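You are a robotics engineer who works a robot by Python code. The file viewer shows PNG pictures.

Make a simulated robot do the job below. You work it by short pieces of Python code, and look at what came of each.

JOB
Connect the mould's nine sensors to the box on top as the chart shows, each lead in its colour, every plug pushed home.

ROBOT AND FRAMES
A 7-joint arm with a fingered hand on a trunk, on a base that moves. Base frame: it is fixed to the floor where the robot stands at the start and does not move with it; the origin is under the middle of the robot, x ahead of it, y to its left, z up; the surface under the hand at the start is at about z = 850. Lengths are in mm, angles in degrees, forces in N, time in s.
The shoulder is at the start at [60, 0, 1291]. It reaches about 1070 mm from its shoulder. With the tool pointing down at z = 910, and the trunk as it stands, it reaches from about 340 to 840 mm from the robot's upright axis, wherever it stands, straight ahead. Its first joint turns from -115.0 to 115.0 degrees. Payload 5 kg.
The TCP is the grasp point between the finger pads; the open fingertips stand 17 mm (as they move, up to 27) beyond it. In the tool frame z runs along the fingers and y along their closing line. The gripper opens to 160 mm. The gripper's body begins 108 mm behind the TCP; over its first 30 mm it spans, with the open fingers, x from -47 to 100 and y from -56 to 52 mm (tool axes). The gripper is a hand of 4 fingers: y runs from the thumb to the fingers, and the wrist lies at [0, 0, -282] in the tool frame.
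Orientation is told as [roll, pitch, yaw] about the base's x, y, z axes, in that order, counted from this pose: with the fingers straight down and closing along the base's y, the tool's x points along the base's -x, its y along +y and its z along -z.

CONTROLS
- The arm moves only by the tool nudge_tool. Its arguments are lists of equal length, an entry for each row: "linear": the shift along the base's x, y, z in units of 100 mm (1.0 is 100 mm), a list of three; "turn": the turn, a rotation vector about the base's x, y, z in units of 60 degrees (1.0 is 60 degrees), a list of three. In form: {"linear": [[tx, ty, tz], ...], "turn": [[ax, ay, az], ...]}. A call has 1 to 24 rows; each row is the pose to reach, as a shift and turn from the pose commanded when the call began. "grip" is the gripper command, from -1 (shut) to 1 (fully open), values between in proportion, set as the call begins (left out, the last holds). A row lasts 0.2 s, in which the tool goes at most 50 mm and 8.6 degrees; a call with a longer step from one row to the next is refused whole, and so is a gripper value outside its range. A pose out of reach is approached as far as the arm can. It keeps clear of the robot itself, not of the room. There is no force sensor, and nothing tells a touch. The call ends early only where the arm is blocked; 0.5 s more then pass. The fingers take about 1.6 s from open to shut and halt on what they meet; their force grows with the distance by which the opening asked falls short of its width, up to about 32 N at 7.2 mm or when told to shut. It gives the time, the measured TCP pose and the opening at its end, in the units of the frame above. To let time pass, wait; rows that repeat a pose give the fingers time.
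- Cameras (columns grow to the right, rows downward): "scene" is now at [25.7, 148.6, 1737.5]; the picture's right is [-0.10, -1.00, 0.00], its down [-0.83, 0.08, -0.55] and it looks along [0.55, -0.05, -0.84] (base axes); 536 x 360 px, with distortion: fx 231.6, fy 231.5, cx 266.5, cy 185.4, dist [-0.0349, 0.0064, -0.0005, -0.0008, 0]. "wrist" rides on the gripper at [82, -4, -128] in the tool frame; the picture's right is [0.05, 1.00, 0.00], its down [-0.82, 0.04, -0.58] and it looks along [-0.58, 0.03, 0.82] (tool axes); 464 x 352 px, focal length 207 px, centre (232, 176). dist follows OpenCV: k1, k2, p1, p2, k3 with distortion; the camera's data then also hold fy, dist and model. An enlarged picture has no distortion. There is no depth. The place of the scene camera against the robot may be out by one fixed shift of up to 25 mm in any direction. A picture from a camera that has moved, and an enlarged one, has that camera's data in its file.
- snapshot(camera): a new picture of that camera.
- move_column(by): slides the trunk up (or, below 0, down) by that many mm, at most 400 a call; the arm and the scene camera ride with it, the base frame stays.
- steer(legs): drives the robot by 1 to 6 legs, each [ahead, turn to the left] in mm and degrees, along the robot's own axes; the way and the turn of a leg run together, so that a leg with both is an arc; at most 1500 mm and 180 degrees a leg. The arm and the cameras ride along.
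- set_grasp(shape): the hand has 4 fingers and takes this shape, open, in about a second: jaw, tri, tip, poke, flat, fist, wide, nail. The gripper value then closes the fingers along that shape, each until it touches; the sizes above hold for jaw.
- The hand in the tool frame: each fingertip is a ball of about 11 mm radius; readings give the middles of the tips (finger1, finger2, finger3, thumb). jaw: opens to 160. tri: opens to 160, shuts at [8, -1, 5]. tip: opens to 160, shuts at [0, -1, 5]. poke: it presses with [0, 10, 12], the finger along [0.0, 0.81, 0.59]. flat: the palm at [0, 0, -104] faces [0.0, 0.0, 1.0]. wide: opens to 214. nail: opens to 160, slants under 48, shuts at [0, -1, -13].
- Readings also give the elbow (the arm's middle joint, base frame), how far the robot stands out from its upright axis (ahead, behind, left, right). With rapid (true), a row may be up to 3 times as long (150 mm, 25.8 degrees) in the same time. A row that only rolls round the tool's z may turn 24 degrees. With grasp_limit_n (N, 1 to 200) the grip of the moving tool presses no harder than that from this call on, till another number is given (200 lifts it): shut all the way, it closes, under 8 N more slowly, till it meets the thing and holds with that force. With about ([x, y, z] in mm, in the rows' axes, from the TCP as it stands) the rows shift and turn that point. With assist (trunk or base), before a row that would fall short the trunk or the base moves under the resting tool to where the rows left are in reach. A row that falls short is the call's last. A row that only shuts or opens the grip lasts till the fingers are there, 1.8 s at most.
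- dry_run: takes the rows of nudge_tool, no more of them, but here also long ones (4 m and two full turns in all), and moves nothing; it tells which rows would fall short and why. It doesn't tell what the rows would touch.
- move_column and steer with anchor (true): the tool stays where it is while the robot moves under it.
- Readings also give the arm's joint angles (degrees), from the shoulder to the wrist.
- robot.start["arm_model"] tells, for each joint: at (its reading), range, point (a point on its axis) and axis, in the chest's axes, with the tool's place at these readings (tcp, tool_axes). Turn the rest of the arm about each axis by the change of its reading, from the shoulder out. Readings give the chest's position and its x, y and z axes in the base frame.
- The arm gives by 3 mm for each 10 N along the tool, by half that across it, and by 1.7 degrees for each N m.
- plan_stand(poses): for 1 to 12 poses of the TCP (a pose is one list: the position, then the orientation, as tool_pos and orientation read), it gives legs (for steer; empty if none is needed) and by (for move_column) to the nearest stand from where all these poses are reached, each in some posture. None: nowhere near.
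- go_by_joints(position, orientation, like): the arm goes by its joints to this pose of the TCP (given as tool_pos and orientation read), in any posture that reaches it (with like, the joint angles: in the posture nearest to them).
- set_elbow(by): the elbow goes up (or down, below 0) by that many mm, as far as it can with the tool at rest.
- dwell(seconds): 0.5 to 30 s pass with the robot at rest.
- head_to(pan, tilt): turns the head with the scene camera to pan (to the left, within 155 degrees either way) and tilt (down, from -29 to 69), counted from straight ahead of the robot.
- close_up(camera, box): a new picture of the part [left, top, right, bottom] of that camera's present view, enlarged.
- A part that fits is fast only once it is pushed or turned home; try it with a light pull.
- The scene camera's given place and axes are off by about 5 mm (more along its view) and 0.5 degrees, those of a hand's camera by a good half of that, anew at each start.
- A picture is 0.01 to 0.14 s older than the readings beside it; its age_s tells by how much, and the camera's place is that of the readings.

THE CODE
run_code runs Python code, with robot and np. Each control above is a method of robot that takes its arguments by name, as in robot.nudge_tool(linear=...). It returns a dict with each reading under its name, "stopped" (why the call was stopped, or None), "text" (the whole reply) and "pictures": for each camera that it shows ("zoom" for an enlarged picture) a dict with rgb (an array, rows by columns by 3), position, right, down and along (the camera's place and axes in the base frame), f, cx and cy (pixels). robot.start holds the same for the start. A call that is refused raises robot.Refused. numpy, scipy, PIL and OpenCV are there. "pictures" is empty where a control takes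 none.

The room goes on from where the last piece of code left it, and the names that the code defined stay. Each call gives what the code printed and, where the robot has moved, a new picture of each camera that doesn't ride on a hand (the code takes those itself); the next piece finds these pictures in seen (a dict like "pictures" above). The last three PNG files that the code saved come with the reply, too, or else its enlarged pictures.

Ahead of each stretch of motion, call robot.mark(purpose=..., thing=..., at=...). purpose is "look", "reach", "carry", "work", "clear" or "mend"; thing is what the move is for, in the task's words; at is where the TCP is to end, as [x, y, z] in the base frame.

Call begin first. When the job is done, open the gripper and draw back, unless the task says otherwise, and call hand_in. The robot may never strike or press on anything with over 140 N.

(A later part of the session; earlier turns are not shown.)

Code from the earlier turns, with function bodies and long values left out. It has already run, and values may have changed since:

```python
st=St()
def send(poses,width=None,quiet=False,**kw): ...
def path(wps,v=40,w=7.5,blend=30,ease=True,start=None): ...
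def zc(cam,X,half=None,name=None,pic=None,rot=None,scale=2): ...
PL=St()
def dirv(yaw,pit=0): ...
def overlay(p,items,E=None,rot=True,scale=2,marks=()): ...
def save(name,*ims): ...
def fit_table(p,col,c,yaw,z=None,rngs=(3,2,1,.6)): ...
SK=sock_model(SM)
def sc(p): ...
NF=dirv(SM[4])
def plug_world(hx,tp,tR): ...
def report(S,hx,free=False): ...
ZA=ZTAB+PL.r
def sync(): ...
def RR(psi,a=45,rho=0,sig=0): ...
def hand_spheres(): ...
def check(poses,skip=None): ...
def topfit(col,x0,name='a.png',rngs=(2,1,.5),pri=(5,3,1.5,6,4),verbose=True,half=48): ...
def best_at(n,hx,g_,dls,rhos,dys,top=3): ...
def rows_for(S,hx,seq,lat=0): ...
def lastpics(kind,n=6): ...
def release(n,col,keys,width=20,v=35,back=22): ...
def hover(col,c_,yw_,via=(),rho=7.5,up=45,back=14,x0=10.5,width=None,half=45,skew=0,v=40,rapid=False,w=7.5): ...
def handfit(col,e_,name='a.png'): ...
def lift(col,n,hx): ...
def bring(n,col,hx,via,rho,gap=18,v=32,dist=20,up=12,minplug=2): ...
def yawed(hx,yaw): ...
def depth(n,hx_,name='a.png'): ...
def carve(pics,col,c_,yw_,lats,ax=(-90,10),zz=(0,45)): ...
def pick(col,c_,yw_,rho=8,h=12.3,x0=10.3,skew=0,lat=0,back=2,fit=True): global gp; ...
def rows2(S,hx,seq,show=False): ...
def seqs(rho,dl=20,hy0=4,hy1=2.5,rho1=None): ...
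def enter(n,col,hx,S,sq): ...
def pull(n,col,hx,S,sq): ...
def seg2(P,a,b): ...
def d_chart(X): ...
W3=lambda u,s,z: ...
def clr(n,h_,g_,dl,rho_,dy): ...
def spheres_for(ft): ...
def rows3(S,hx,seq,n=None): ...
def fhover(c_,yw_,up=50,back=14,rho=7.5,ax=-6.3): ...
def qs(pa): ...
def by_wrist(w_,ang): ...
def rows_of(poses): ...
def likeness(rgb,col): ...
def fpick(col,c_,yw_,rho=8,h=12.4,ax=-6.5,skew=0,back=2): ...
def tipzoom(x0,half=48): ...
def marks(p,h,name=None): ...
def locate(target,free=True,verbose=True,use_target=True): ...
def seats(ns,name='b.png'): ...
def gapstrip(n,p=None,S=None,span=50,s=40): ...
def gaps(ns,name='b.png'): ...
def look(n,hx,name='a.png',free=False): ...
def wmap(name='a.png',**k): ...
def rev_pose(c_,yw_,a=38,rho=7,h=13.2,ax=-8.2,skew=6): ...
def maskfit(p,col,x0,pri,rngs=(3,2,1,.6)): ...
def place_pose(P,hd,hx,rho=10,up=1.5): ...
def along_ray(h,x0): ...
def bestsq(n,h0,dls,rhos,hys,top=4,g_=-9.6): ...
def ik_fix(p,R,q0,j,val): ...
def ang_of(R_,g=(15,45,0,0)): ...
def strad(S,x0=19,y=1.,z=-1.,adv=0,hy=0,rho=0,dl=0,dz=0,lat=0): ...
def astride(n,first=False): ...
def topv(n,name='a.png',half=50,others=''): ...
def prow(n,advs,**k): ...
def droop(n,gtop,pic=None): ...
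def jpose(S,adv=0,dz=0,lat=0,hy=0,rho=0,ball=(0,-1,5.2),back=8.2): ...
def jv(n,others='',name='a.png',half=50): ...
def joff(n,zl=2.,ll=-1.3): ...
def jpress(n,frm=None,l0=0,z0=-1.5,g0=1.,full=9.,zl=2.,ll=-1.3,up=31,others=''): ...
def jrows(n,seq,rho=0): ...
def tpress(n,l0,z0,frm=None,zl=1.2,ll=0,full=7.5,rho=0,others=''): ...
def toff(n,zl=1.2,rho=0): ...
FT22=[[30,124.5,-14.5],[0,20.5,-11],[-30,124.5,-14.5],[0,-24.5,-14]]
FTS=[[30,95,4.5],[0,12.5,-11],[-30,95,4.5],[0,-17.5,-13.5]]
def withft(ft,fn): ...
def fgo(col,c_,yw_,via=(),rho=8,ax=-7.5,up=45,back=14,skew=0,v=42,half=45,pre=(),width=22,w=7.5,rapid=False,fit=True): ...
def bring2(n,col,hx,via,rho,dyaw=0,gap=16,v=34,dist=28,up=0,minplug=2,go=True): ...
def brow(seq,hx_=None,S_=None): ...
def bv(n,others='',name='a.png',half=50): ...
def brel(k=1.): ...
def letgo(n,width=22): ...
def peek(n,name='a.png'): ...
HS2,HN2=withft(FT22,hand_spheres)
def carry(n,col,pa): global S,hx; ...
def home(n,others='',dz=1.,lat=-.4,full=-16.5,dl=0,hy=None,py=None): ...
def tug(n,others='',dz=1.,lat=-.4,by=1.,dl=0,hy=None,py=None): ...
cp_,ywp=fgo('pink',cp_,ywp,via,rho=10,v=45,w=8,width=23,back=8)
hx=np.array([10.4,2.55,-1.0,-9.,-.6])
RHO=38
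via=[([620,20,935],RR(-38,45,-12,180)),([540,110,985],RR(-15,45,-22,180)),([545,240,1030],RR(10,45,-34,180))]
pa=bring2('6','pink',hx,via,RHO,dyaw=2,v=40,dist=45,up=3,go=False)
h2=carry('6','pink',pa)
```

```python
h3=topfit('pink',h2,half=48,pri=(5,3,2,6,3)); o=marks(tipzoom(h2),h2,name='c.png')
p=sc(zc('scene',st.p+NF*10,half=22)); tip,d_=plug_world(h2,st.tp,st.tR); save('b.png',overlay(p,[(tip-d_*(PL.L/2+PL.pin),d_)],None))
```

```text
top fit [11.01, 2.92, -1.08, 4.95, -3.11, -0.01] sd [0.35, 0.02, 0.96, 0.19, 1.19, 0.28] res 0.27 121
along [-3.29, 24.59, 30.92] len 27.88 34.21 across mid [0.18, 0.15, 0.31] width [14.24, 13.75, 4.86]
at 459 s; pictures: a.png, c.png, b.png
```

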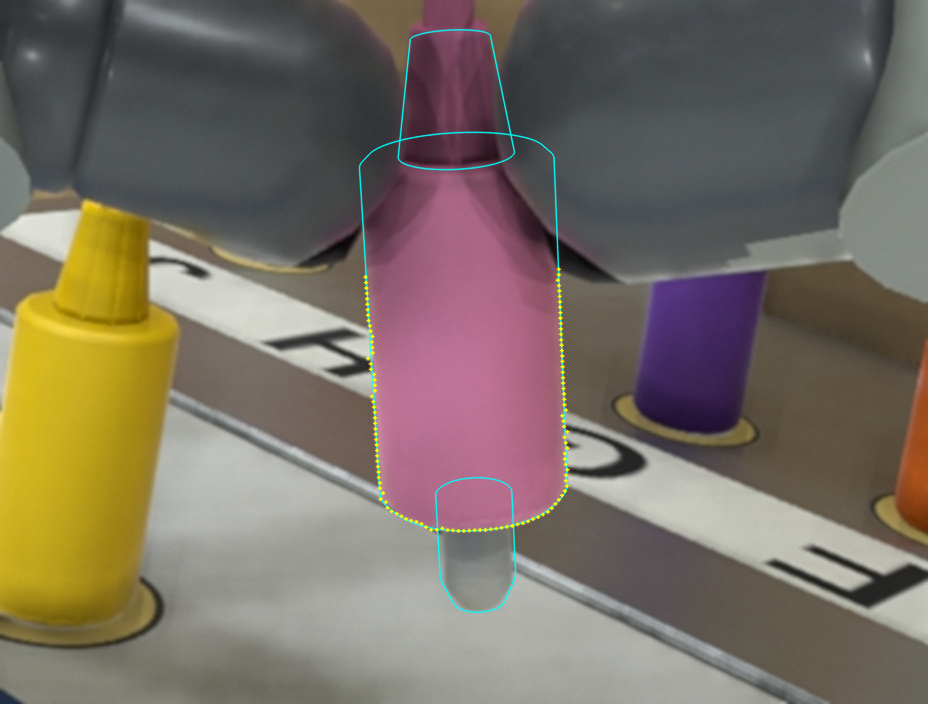

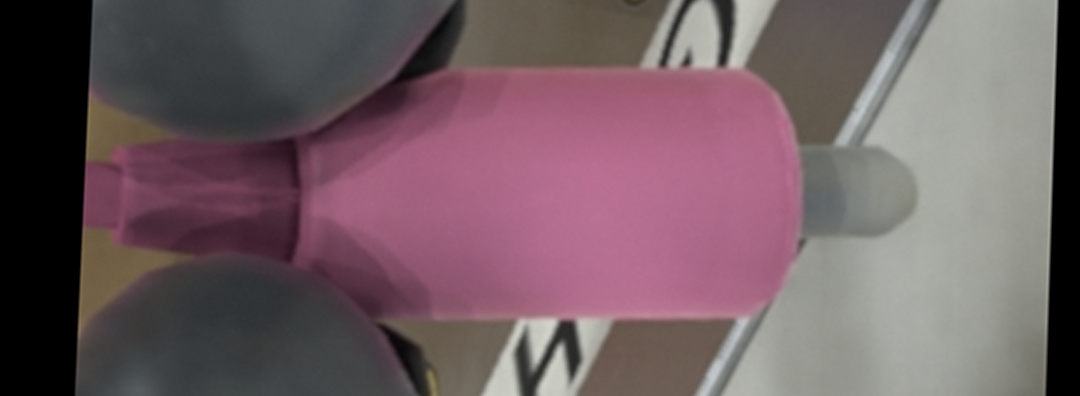

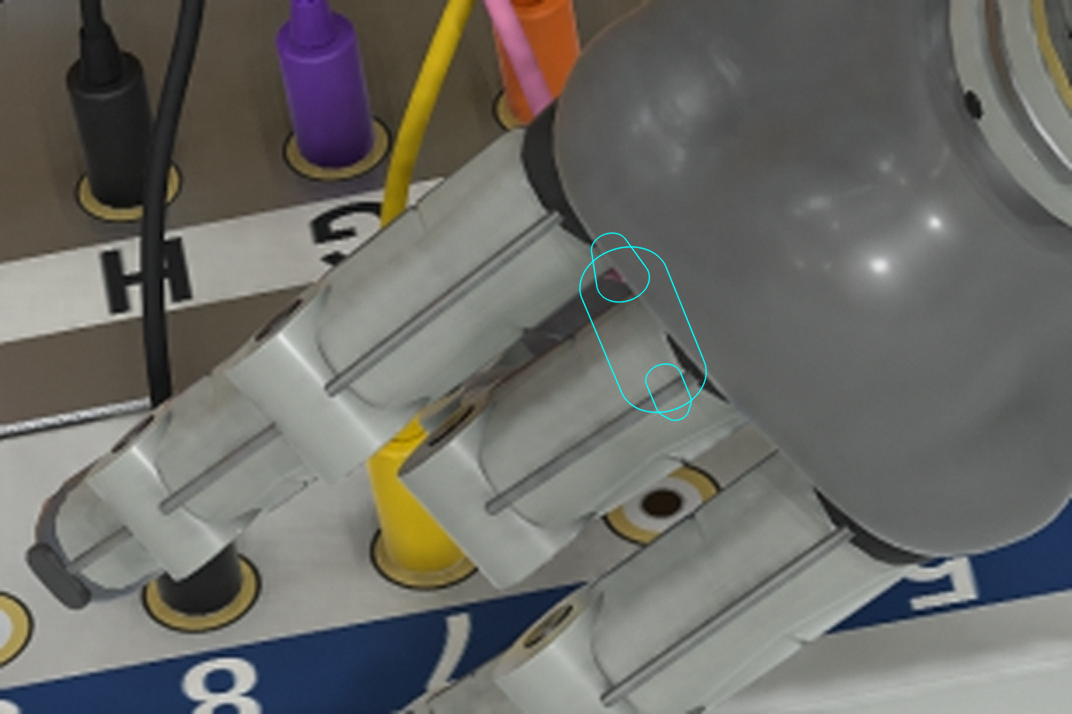

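```python
hx=np.array([11.0,2.95,-1.2,5.2,-2.6]); HY=4.
tgt=brow([(7,0,HY,RHO,0,None,0)])[0]
pa=path([tgt],v=8,w=5,ease=False); check(pa)
send(pa,quiet=True)
h2=topfit('pink',hx,half=48,pri=(5,3,.25,6,.5)); S=locate('6'); report(S,h2,True); sync()
```

```text
clearance {'table': (145.8, 'th', 2), 'mould': (12.6, 'f1', 0), 'chart': (355.7, 'f3', 1), 'plugs': (21.8, 'f2', 2)} rows 3 | every row is in reach
top fit [11.1, 2.94, -1.28, 5.33, -5.74, -0.36] sd [0.13, 0.02, 0.35, 0.2, 1.12, 0.16] res 0.34 120
socket 6 shift [0.4, -1.36, -0.76, -0.01, -0.09, -0.06] sd [0.04, 0.04, 0.05] {'C': (38, [-1.7, 1.1]), 'D': (29, [-1.3, 0.9]), '4': (48, [-1.3, -0.1]), 'E': (24, [-1.0, 0.7]), '5': (48, [-1.0, -0.1]), 'F': (17, [-0.8, 0.6]), '6': (48, [-0.9, -0.2]), 'G': (7, [-0.5, 0.9]), '7': (52, [-0.8, -0.3]), '8': (47, [-0.9, -0.4]), '9': (22, [-0.2, -0.1])}
tip-socket (in,left,up) [-6.7 -0.2 -1.6] yaw -0.8 pitch -3.4 give [-0.7 -0.1  0.4] [-0.09, -0.0, 0.06] w 0.3
at 460 s; pictures: scene, a.png
```

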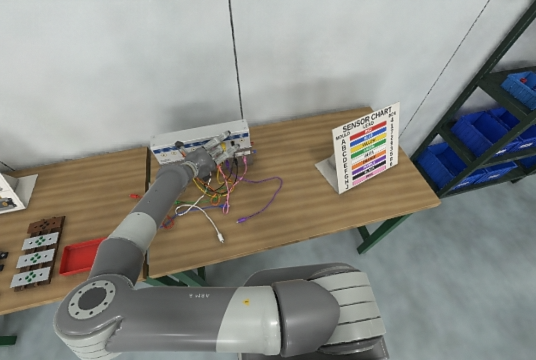

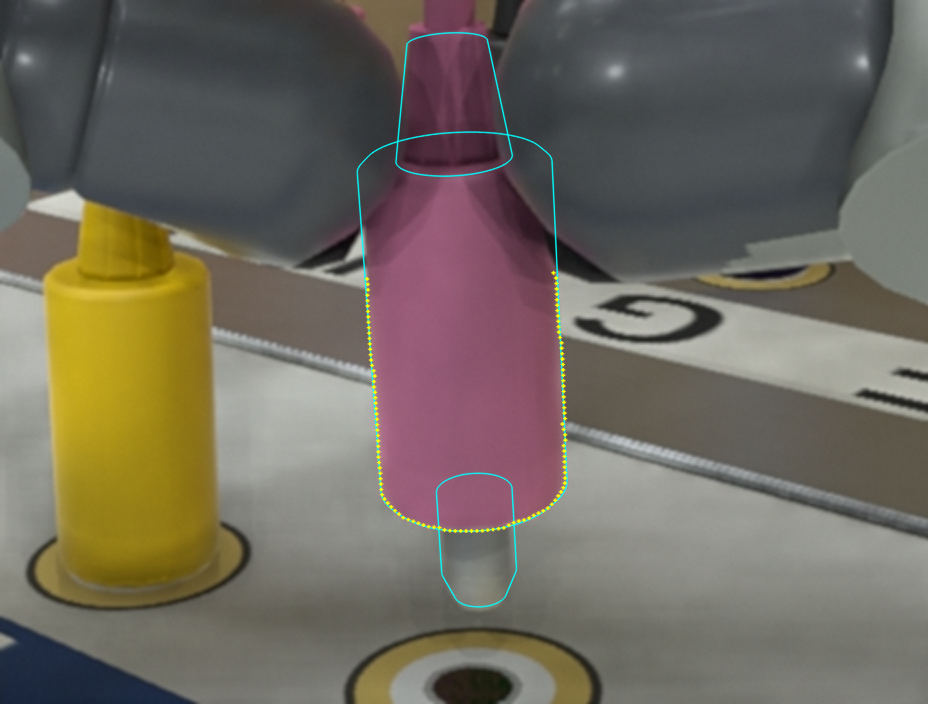

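```python
hx=np.array([11.05,2.95,-1.2,5.3,-2.8])
robot.mark(purpose='work',thing='push pink plug into box socket 6',at=list(map(float,SK['6']-NF*25)))
send(brow([(g_,0,HY,RHO,0,None,0) for g_ in (2.5,0,-2.6)]),quiet=True); peek('6')
```

```text
tip-socket [ 2.6 -0.4 -0.2] give [-0.7  0.1  1. ] w 0.5
at 462 s; pictures: scene, a.png
```

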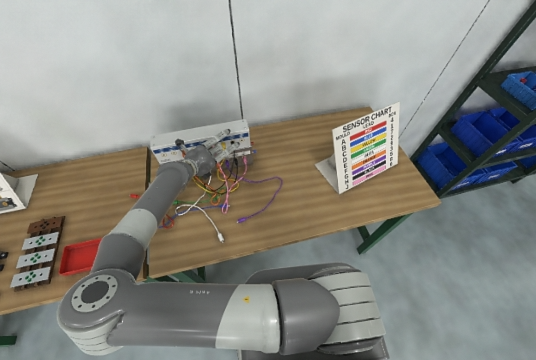

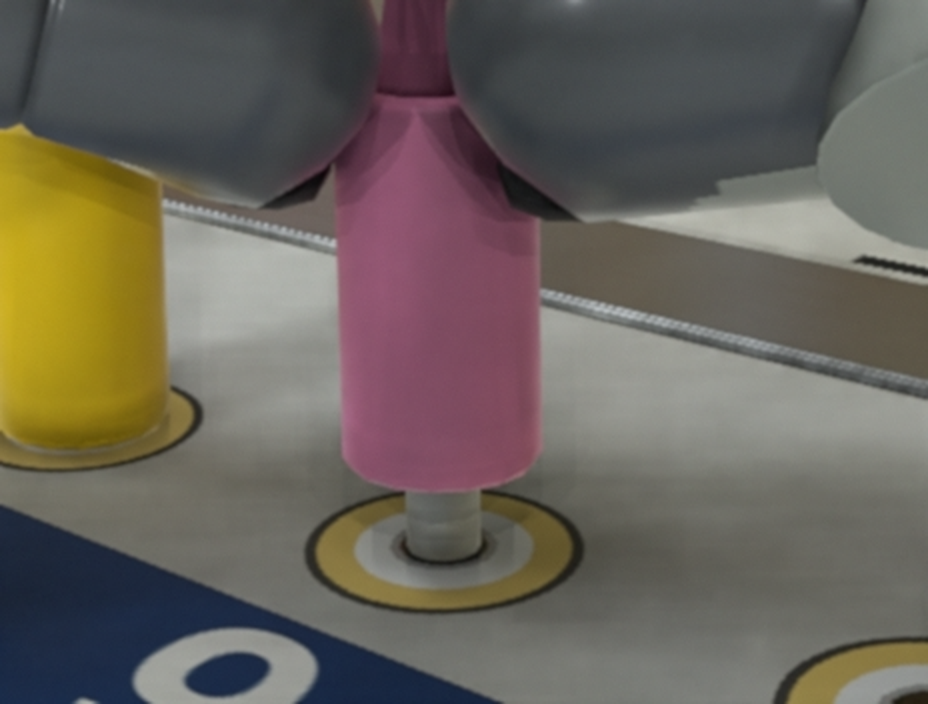

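```python
send(brow([(-5,0,HY,RHO,-.2,None,.1),(-7.5,0,HY,RHO,-.3,None,.2),(-10,0,HY,RHO,-.3,None,.2)]),quiet=True); peek('6'); print(st.last['fingertips'])
```

```text
tip-socket [ 5.7 -0.9 -0.1] give [-4.9 -0.4  1.2] w 1.1
[[30.6, 94.7, 4.5], [0.2, 12.3, -10.0], [-30.7, 95.3, 4.7], [-0.1, -15.2, -14.7]]
at 463 s; pictures: scene, a.png
```

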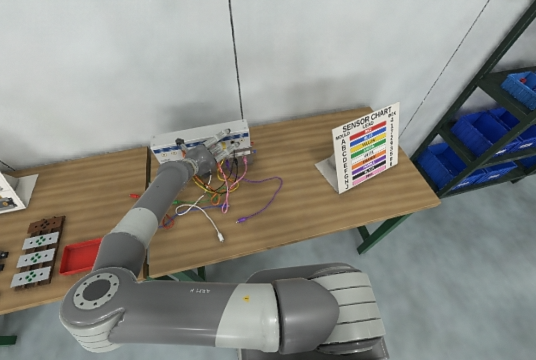

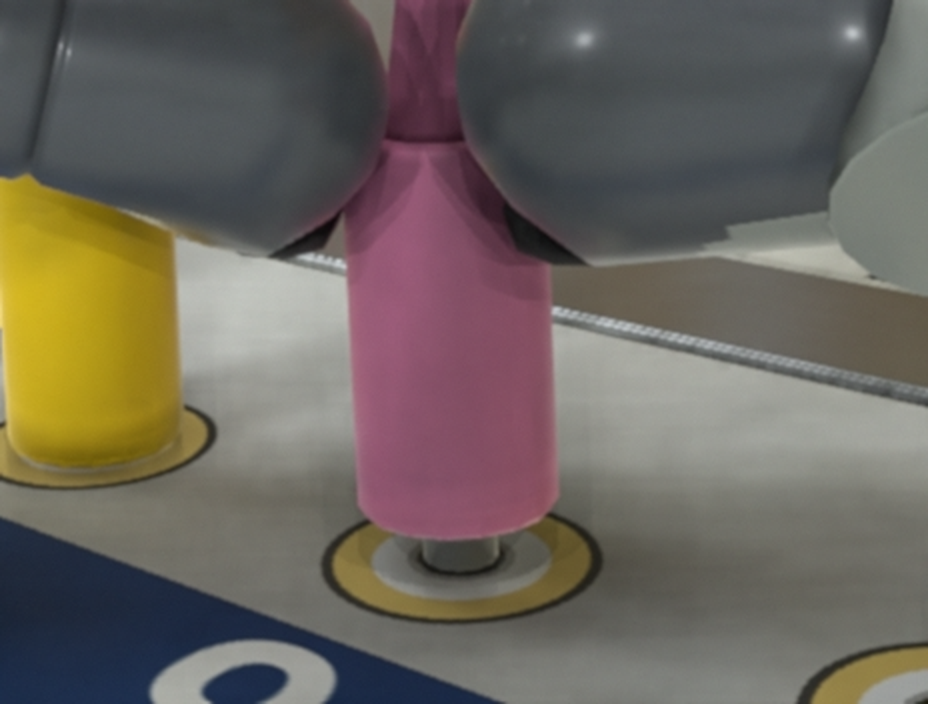

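```python
def hshift(y,z,rho=None):
    a=np.radians(RHO if rho is None else rho); left=y*np.cos(a)+z*np.sin(a); up=-y*np.sin(a)+z*np.cos(a); return up,-left
def hrow(g_,y,z,hy=None,dl=0,py=None):
    dz,la=hshift(y,z); return (g_,dl,HY if hy is None else hy,RHO,dz,py,la)
send(brow([hrow(-10,1.4,0),hrow(-11,2.8,.2),hrow(-13.5,3,.4),hrow(-16,3,.6)]),quiet=True); bv('6','78')
```

```text
nails from socket [-24.6   0.8   0.3] depth 9.4 give [-6.6 -0.8  2.2] w 1.7
gaps (mm, view from the axis) {'6': (0.85, 66), '7': (0.47, 70), '8': (0.45, 73)}
at 464 s; pictures: scene, b.png, a.png
```

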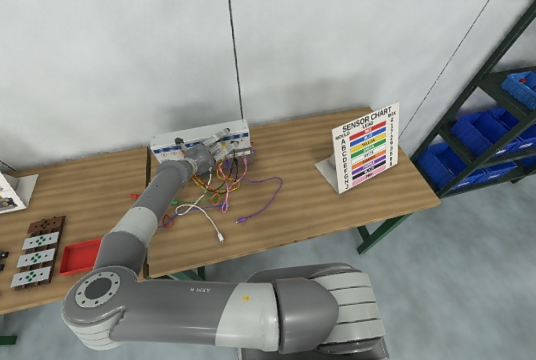

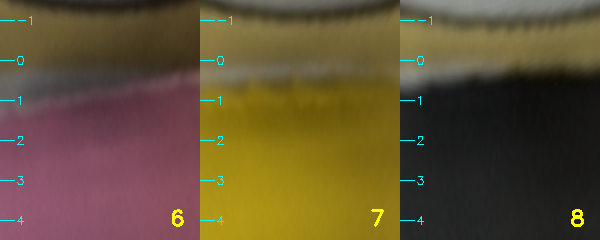

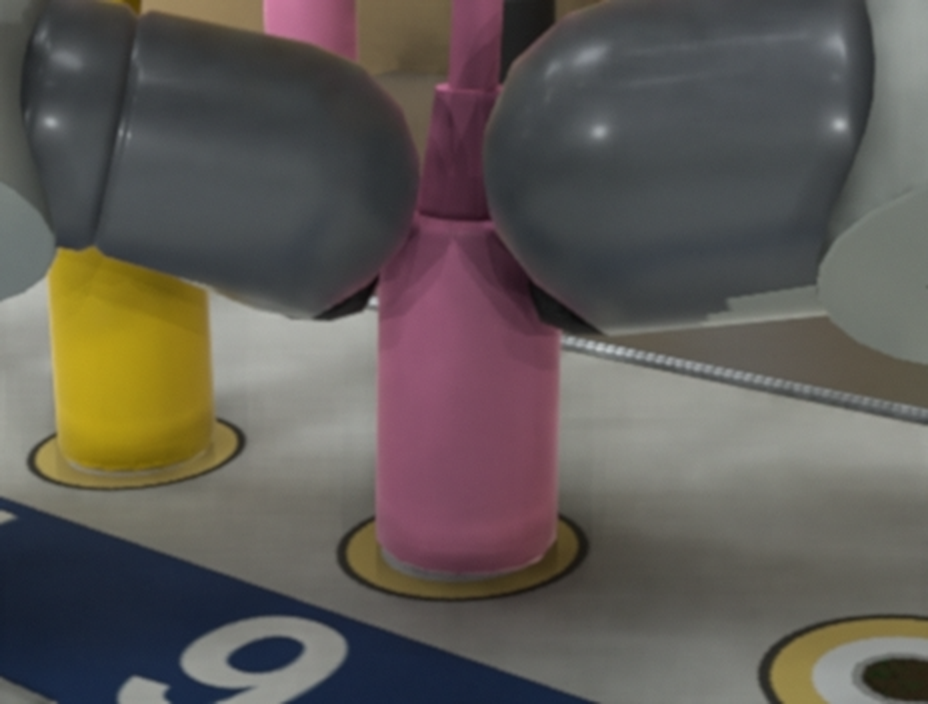

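```python
send(brow([hrow(-16.5,1.6,1.1),hrow(-17,.3,1.6)]),quiet=True); bv('6','78')
```

```text
nails from socket [-23.8   0.6   2. ] depth 10.2 give [-7.3  0.5  1.6] w 2.0
gaps (mm, view from the axis) {'6': (0.2, 67), '7': (0.47, 70), '8': (0.45, 73)}
at 465 s; pictures: scene, b.png, a.png
```

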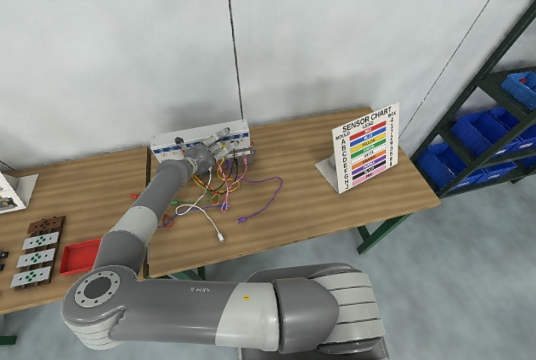

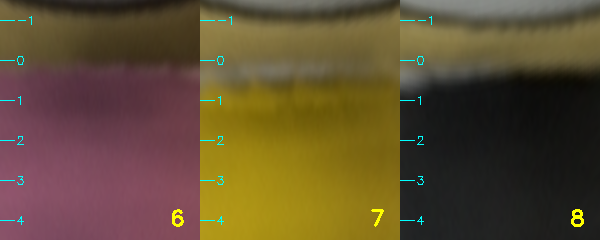

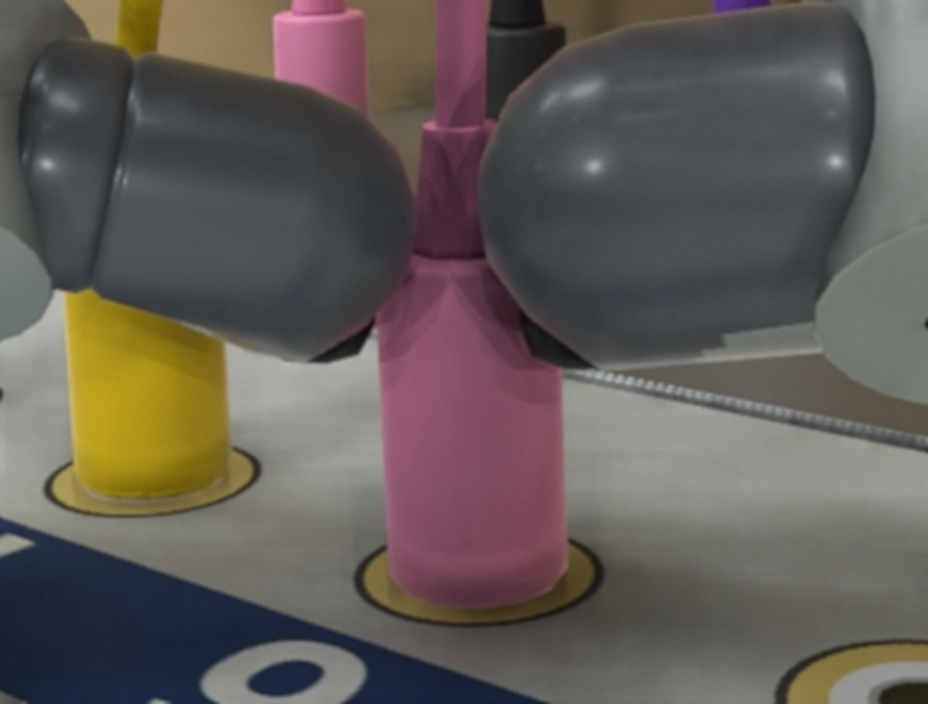

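```python
robot.mark(purpose='work',thing='light pull on pink plug in box socket 6',at=list(map(float,SK['6']-NF*26)))
send(brow([hrow(-12.5,.5,1.6),hrow(-8.9,.6,1.8)]),quiet=True); bv('6','78',name=None)
p=sc(zc('scene',np.array([443,197,ZA]),half=25)); q=fit_table(p,'purple',[443,197],103); print(q[0],q[1],q[3]); save('a.png',overlay(p,[(q[0],dirv(q[1]))],q[2][0])); cu,ywu=q[0],q[1]
pre=brel()
via=[(np.array([600,280,1085.]),RR(15,45,-26,180)),(np.array([480,200,1040.]),RR(60,45,-14,180))]
hp_,g=fhover(cu,ywu,up=45,back=14,rho=10,ax=-7.5)
pa=pre+path(via+[hp_],v=42,w=8,blend=40,start=pre[-1]); b=withft(FT22,lambda:check(pa[1:]+[g])); print(qs(pa)[::3].round(0))
X=g[0]+HS2[:,:3]@g[1].T
for k in ('f1','f3'): print(k,np.c_[X[HN2==k],HS2[HN2==k,3]].round(0).tolist()[::3])
```

```text
nails from socket [-24.2   0.2   2.6] depth 9.8 give [0.6 0.4 1.6] w 1.1
gaps (mm, view from the axis) {'6': (0.52, 66), '7': (0.47, 70), '8': (0.45, 73)}
[440.9 197.9 856.6] 108.58024314166497 0.09837027150600408
clearance {'table': (3.1, 'th', 17), 'mould': (26.2, 'th', 0), 'chart': (170.9, 'arm', 16), 'plugs': (12.0, 'f2', 0)} rows 18 | would fall short: row 10 (row 10: joint 4 at its end (1 is at the shoulder); short by 24.0 mm and 7.0 degrees; another posture of the arm reaches the last pose; with assist the robot looks for a place from which the rows are in reach)
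[[-91.  82. -68. 100.  21.  18. 108.]
 [-95.  74. -67. 108.  21.  15. 105.]
 [-84.  39. -51. 133.  16. -21.  98.]
 [-56.  29. -36. 147. -15. -50. 107.]
 [-37.  40. -34. 143. -41. -73. 110.]
 [-30.  55. -34. 128. -56. -85. 108.]]
f1 [[555.0, 237.0, 911.0, 11.0], [542.0, 218.0, 922.0, 11.0], [532.0, 204.0, 930.0, 12.0], [522.0, 191.0, 937.0, 14.0], [498.0, 159.0, 954.0, 14.0]]
f3 [[575.0, 200.0, 869.0, 11.0], [562.0, 180.0, 881.0, 11.0], [552.0, 167.0, 888.0, 12.0], [543.0, 153.0, 895.0, 14.0], [519.0, 121.0, 913.0, 14.0]]
at 466 s; pictures: scene, b.png, a.png
```

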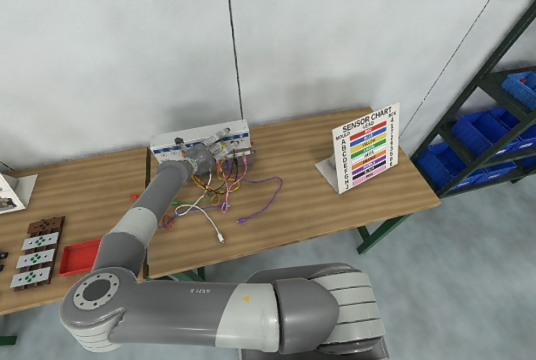

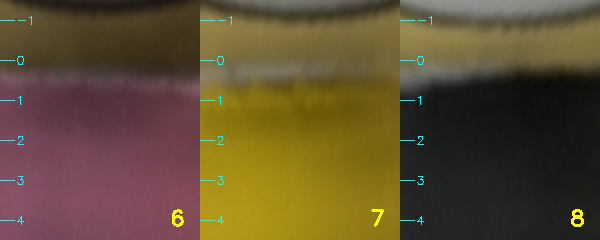

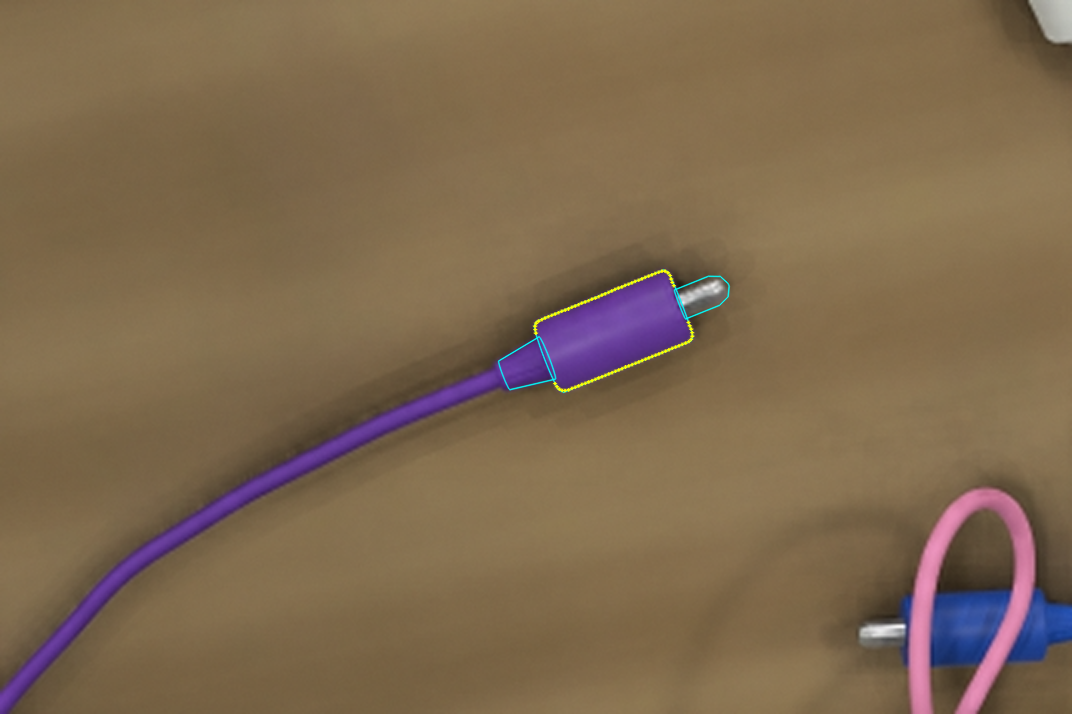

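```python
def bw(w_,ang): return (np.array(w_,float)+RR(*ang)@[0,0,282],RR(*ang))
print(st.p+st.R@[0,0,-282])
via=[bw([455,300,1255],(25,45,-26,180)),bw([470,110,1285],(65,45,-14,180)),bw([495,-25,1235],(100,45,-10,180))]
print([v[0].round(0) for v in via])
pa=pre+path(via+[hp_],v=45,w=8,blend=40,start=pre[-1]); b=withft(FT22,lambda:check(pa[1:]+[g])); print(qs(pa)[::3].round(0))
for p_,R_ in pa[3::2]: print((p_+R_@np.array(FT22[0])).round(0),(p_+R_@np.array(FT22[2])).round(0),(p_+R_@np.array(FT22[3])).round(0))
```

```text
[ 458.7  377.2 1166.2]
[array([ 673.,  305., 1076.]), array([ 598.,  270., 1092.]), array([ 494.,  177., 1039.])]
clearance {'table': (3.1, 'th', 19), 'mould': (26.2, 'th', 0), 'chart': (170.9, 'arm', 18), 'plugs': (12.0, 'f2', 0)} rows 20 | every row is in reach
[[-91.  82. -68. 100.  21.  18. 108.]
 [-93.  75. -67. 105.  21.  14. 105.]
 [-71.  43. -43. 116.  11. -15.  93.]
 [-35.  28. -14. 126. -28. -28. 101.]
 [-13.  28.  -5. 127. -69. -44. 120.]
 [ -6.  34.  -9. 124. -89. -63. 120.]
 [ -4.  51.  -8. 120. -87. -63. 103.]]
[ 682.  219. 1156.] [ 647.  187. 1119.] [ 648.  323. 1051.]
[ 716.  219. 1158.] [ 685.  185. 1121.] [ 650.  324. 1070.]
[ 722.  220. 1157.] [ 697.  181. 1118.] [ 626.  309. 1081.]
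[ 715.  224. 1154.] [ 699.  182. 1115.] [ 595.  290. 1089.]
[ 699.  229. 1147.] [ 692.  186. 1106.] [ 562.  264. 1090.]
[ 661.  220. 1121.] [ 665.  176. 1080.] [ 519.  217. 1069.]
[ 616.  211. 1091.] [ 629.  170. 1049.] [ 477.  172. 1043.]
[ 582.  217. 1018.] [600. 178. 977.] [449. 161. 971.]
[559. 224. 956.] [580. 186. 914.] [430. 159. 909.]
at 466 s; pictures: scene
```

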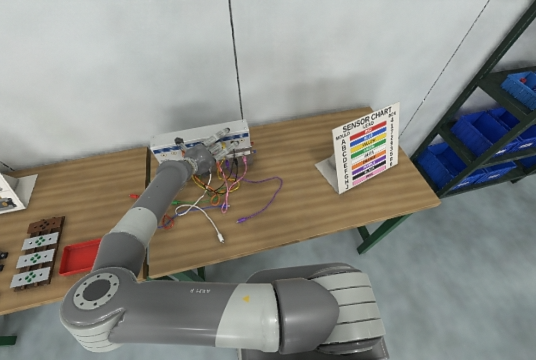

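```python
letgo('6',width=20); locate('6',verbose=False); gaps('3678')
cu,ywu=fgo('purple',cu,ywu,via,rho=9,v=45,w=8,width=23)
```

```text
gaps (mm, view from the axis) {'3': (0.4, 59), '6': (0.77, 65), '7': (0.5, 67), '8': (0.55, 70)}
clearance {'table': (3.2, 'th', 17), 'mould': (31.1, 'f2', 2), 'chart': (169.4, 'wrist', 16), 'plugs': (35.7, 'th', 0)} rows 18 | every row is in reach
21.9 [-11.0, 55.2, -14.8, 118.8, -81.5, -69.2, 102.7] [393.5, 54.1, 1475.9]
purple at [439.4 197.5 856.6] 108.9 moved [0.1 1.5 0. ] res 0.47 105 | free [-0.7  0.2  1.9] 108.7 0.28
at 472 s; pictures: scene, b.png, w.png, a.png
```

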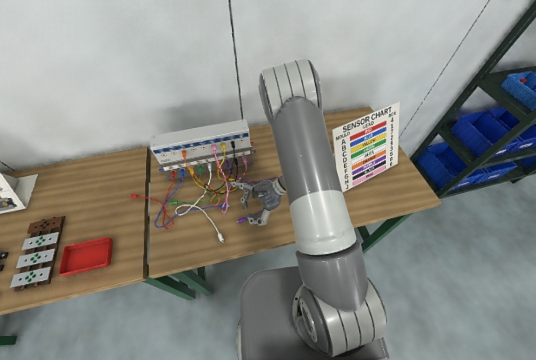

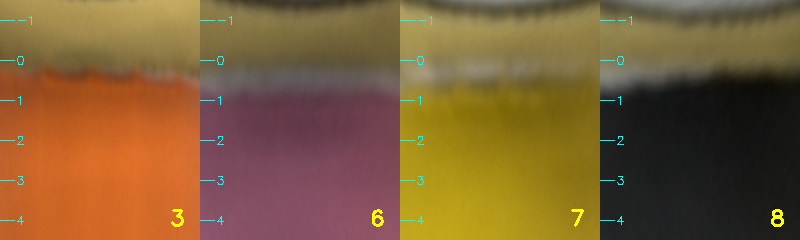

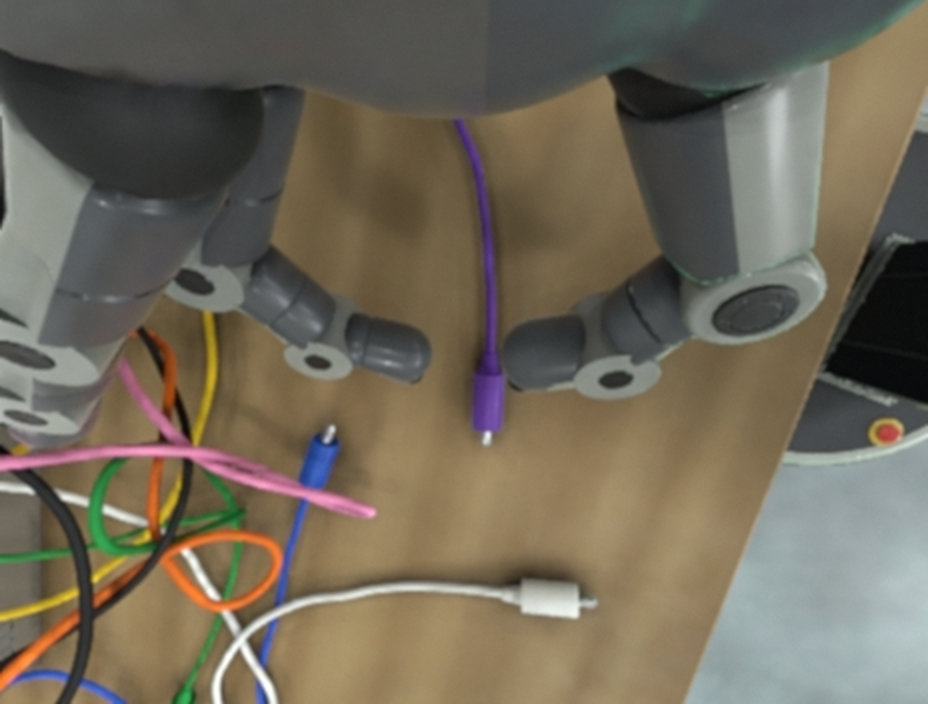

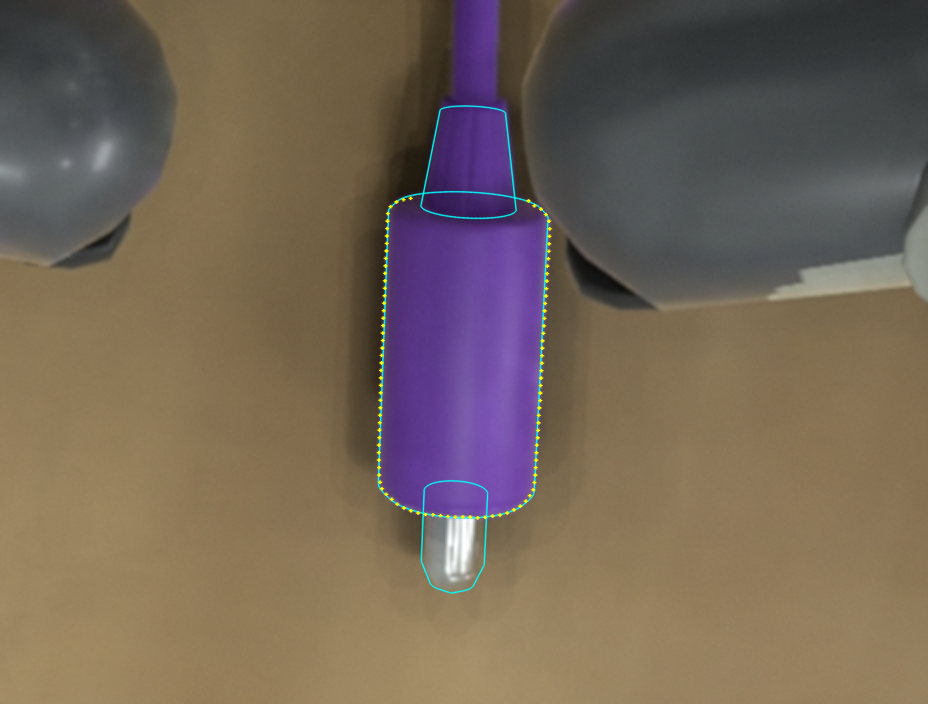

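```python
hx=fpick('purple',cu,ywu,rho=8,h=12.1,ax=-7.5)
if abs(hx[3])<5 and 8<hx[0]<12.5: hx=lift('purple','5',hx)
```

```text
clearance {'table': (1.3, 'th', 5), 'mould': (132.7, 'f3', 0), 'chart': (169.8, 'wrist', 0), 'plugs': (96.1, 'f3', 0)} rows 6 | every row is in reach
off [0.2 0.2 0.9] rot [-0.08, -0.09, -0.2]
tips [[0.6, -123.5, 57.7], [-17.7, -24.7, 19.1], [-41.7, -128.0, 14.8], [-19.2, 21.7, 14.6]]
off [-0.1  0.2  1.4] rot [-0.72, 0.16, -0.2]
tips [[8.8, -106.2, 45.7], [-18.1, -15.7, 18.1], [-36.7, -119.9, 9.6], [-19.8, 14.5, 14.8]]
w 4.2
expected [10.   3.8  0.9  0.2  0.3]
top fit [11.08, 2.89, 0.57, 0.41, -1.41, -0.06] sd [0.24, 0.02, 0.64, 0.17, 1.07, 0.21] res 0.10 127
w 0.7 [[29.9, 95.0, 3.8], [-0.1, 11.2, -11.0], [-29.4, 103.1, 1.2], [0.4, -17.0, -11.5]]
top fit [11.94, 2.64, -0.97, -3.92, -1.64, -0.04] sd [0.35, 0.03, 0.94, 0.18, 1.19, 0.28] res 0.17 123
at 476 s; pictures: scene, b.png, a.png
```

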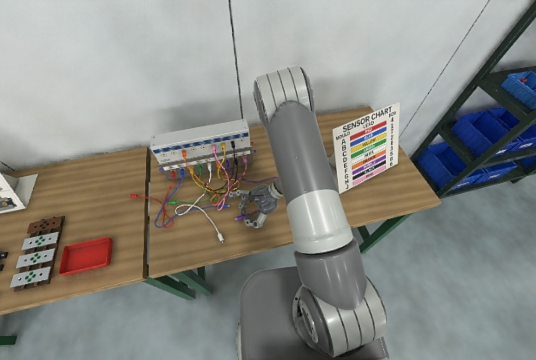

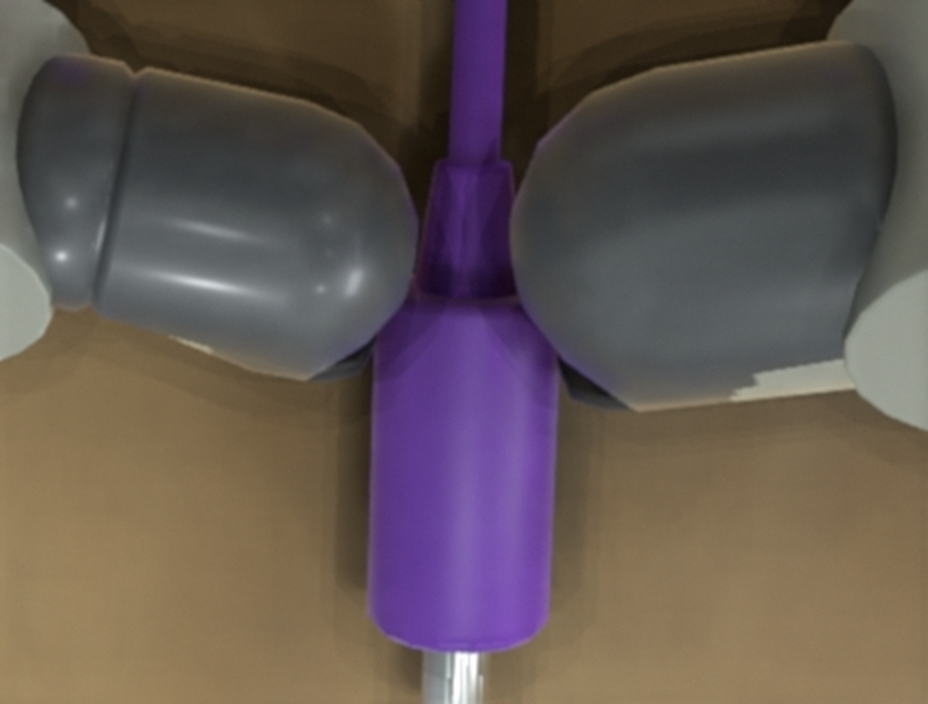

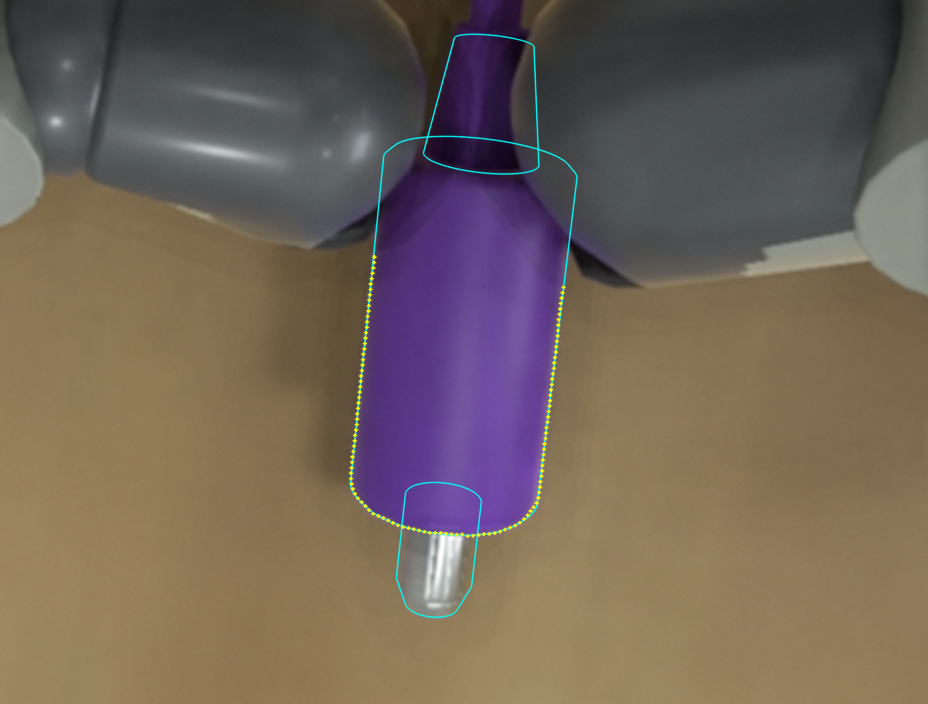

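```python
hx=np.array([11.9,2.64,-1.,-3.9,-1.]); HS_,HN_=hand_spheres()
for rho_ in (18,22,26):
    print(rho_,[clr('5',yawed(hx,hy),-9.6,dl,rho_,0) for hy,dl in ((7,0),(5,8))])
RHO=22
via=[bw([485,-5,1200],(102,45,-10,180)),bw([445,110,1270],(60,45,-14,180)),bw([405,290,1260],(18,45,-20,180))]
print([v[0].round(0) for v in via])
pa=bring2('5','purple',hx,via,RHO,dyaw=5,v=42,dist=25,up=14,go=False); print(qs(pa)[::3].round(0))
for p_,R_ in pa[2::2]: print(p_.round(0),(p_+R_@np.array(FTS[0])).round(0),(p_+R_@np.array(FTS[2])).round(0))
```

```text
18 [{'f1': 32.3, 'f2': 12.0, 'f3': 15.2, 'th': 6.8, 'm': 2.7, 't': 162.8}, {'f1': 33.6, 'f2': 9.7, 'f3': 7.6, 'th': 10.6, 'm': 2.0, 't': 161.2}]
22 [{'f1': 37.8, 'f2': 13.8, 'f3': 19.1, 'th': 4.3, 'm': 2.8, 't': 159.7}, {'f1': 39.2, 'f2': 12.2, 'f3': 11.6, 'th': 9.8, 'm': 2.5, 't': 158.3}]
26 [{'f1': 43.3, 'f2': 15.3, 'f3': 24.3, 'th': 2.9, 'm': 4.7, 't': 156.7}, {'f1': 44.8, 'f2': 13.9, 'f3': 17.2, 'th': 9.7, 'm': 4.9, 't': 155.3}]
[array([ 477.,  197., 1004.]), array([ 586.,  259., 1077.]), array([ 616.,  287., 1073.])]
clearance {'table': (24.6, 'f3', 0), 'mould': (17.5, 'f1', 17), 'chart': (178.4, 'wrist', 0), 'plugs': (26.5, 'th', 17)} rows 18 | every row is in reach
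[-89.  69. -62. 105.  46.  14.  85.]
[[-12.  55. -14. 119. -80. -68. 104.]
 [-14.  39. -16. 125. -81. -66. 115.]
 [-19.  31. -13. 130. -64. -52. 116.]
 [-30.  27. -13. 131. -36. -35. 108.]
 [-57.  30. -28. 129.   9. -25.  89.]
 [-88.  54. -56. 116.  43.  -0.  82.]]
[471. 196. 978.] [ 554.  240. 1012.] [571. 201. 970.]
[ 503.  212. 1021.] [ 592.  240. 1056.] [ 602.  197. 1015.]
[ 541.  233. 1046.] [ 633.  238. 1084.] [ 632.  194. 1042.]
[ 577.  254. 1070.] [ 667.  236. 1110.] [ 657.  193. 1069.]
[ 594.  266. 1075.] [ 676.  228. 1118.] [ 656.  188. 1078.]
[ 604.  276. 1074.] [ 673.  220. 1120.] [ 645.  185. 1080.]
[ 614.  287. 1071.] [ 666.  217. 1120.] [ 631.  189. 1080.]
[ 636.  318. 1035.] [ 672.  241. 1087.] [ 632.  219. 1048.]
at 476 s; pictures: scene
```

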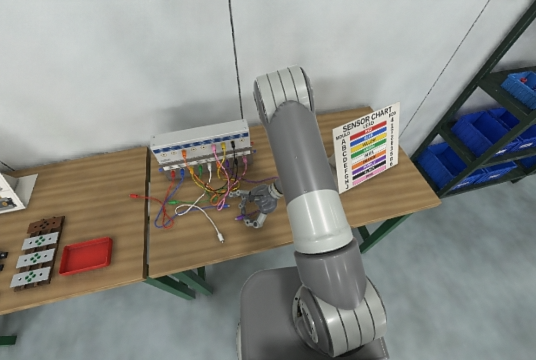

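```python
via=[bw([470,-5,1195],(102,45,-10,180)),bw([425,115,1255],(60,45,-14,180)),bw([380,305,1250],(16,45,-20,180))]
pa=bring2('5','purple',hx,via,RHO,dyaw=5,v=42,dist=25,up=10,go=False)
h2=carry('5','purple',pa)
```

```text
clearance {'table': (24.7, 'f3', 0), 'mould': (17.5, 'f1', 17), 'chart': (179.2, 'wrist', 0), 'plugs': (26.5, 'th', 17)} rows 18 | every row is in reach
[-91.  73. -66. 105.  58.  18.  74.]
w 0.1 [[29.9, 94.1, 4.1], [-0.2, 8.2, -13.4], [-30.6, 102.7, 2.2], [-0.4, -18.1, -10.4]] [-88.9, 68.9, -61.5, 105.0, 44.2, 13.1, 87.3]
top fit [11.35, 1.87, -1.04, -20.81, 0.12, -0.12] sd [0.13, 0.03, 0.34, 0.23, 0.9, 0.13] res 0.18 125
socket 5 shift [0.71, 0.58, -0.45, -0.09, -0.13, -0.05] sd [0.04, 0.03, 0.06] {'2': (48, [-0.0, 0.7]), 'C': (11, [0.3, 2.5]), '3': (34, [0.4, 0.5]), 'D': (22, [0.6, 2.4]), '4': (48, [0.8, 0.7]), 'E': (16, [1.0, 2.2]), '5': (48, [1.1, 0.8]), 'F': (8, [1.5, 2.6]), '6': (44, [1.3, 0.6]), 'G': (16, [1.8, 2.1]), '7': (30, [1.7, 0.6]), '8': (24, [1.8, 0.8])}
tip-socket (in,left,up) [-19.1  -6.7   4.2] yaw -20.3 pitch 7.2 give [-0.5  0.1  0.8] [-0.05, 0.05, 0.02] w 0.1
at 494 s; pictures: scene, a.png, w.png, c.png
```

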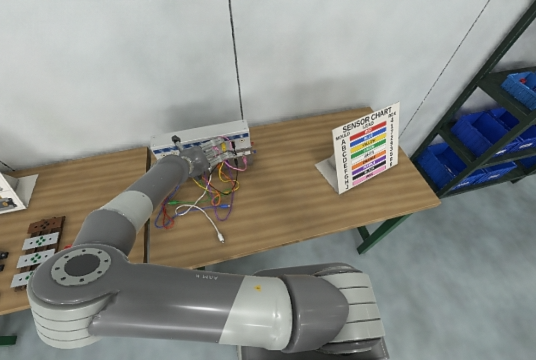

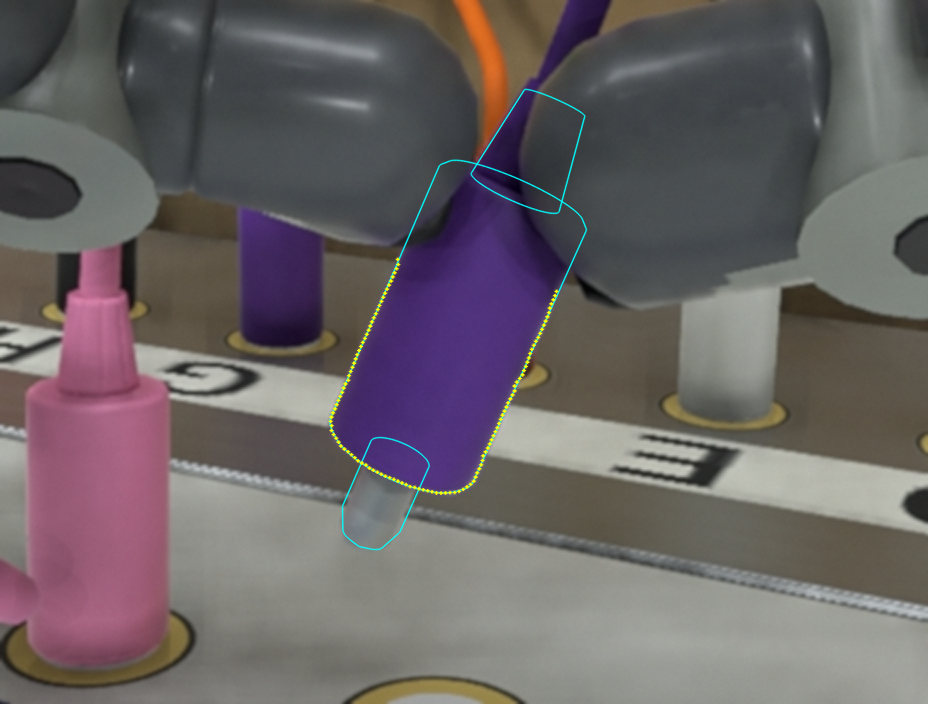

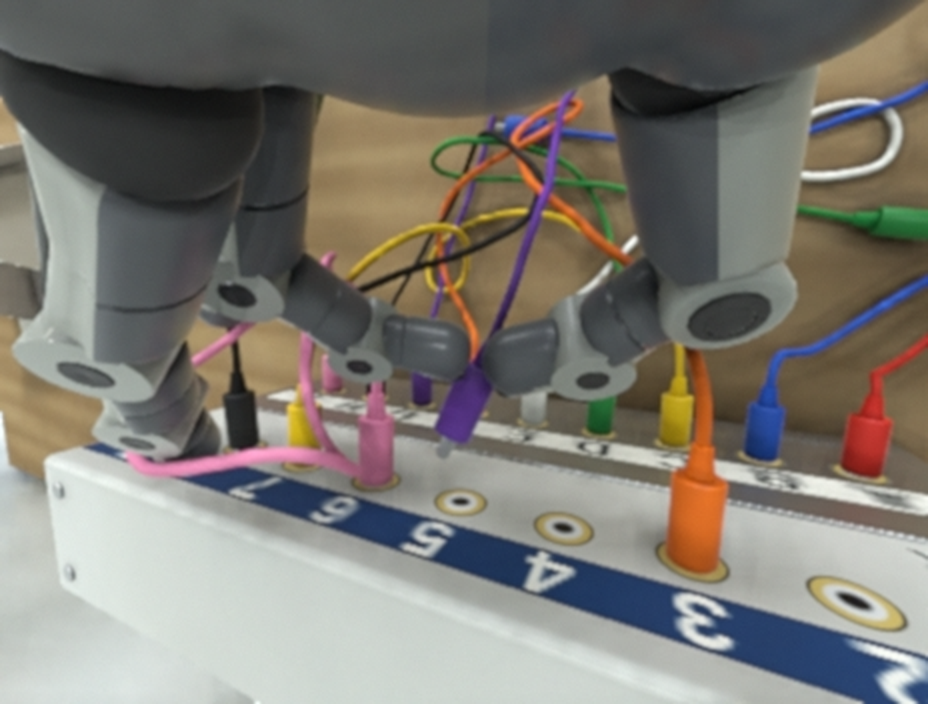

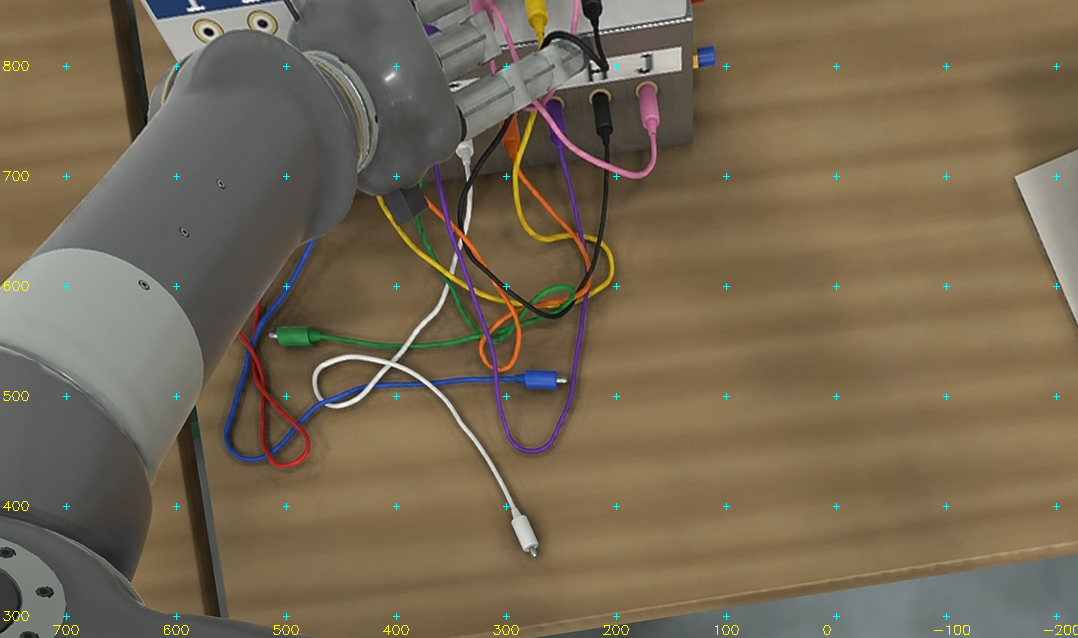

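```python
print(st.last['text'][:1500])
zc('scene',np.array([680,250,1040.]),half=34,name='a.png')
zc('wrist',st.p+st.R@np.array([30,70,10.]),half=120,name='b.png')
gaps('3678JHG',name='c.png')
```

```text
t: 480.8
tool_pos: [650.3, 320.4, 1025.9]
orientation: [29.6, 40.3, -151.8]
width: 0.1
shape: nail
fingertips: [[29.9, 94.1, 4.1], [-0.2, 8.2, -13.4], [-30.6, 102.7, 2.2], [-0.4, -18.1, -10.4]]
joint angles: [-88.9, 68.9, -61.5, 105.0, 44.2, 13.1, 87.3]
elbow: [102.9, 365.1, 1406.8]
joints allow a turn about the tool's z of: [110.0, -360.0]
trunk travel left (down, up): [-896.0, 94.0]
robot x, y, heading: [0.5, 1.3, -0.1]
stands out: [701.0, 302.0, 456.0, 345.0]
chest position: [0.6, 0.7, 1288.5]
chest axes: [[1.0, 0.0002, 0.0], [-0.0002, 1.0, -0.0001], [0.0, 0.0001, 1.0]]
head pan, tilt: [-5.5, 56.7]
gaps (mm, view from the axis) {'3': (0.42, 59), '6': (0.7, 64), '7': (0.52, 67), '8': (0.77, 70), 'J': (0.3, 76), 'H': (3.92, 75), 'G': (0.9, 74)}
at 497 s; pictures: a.png, b.png, c.png
```

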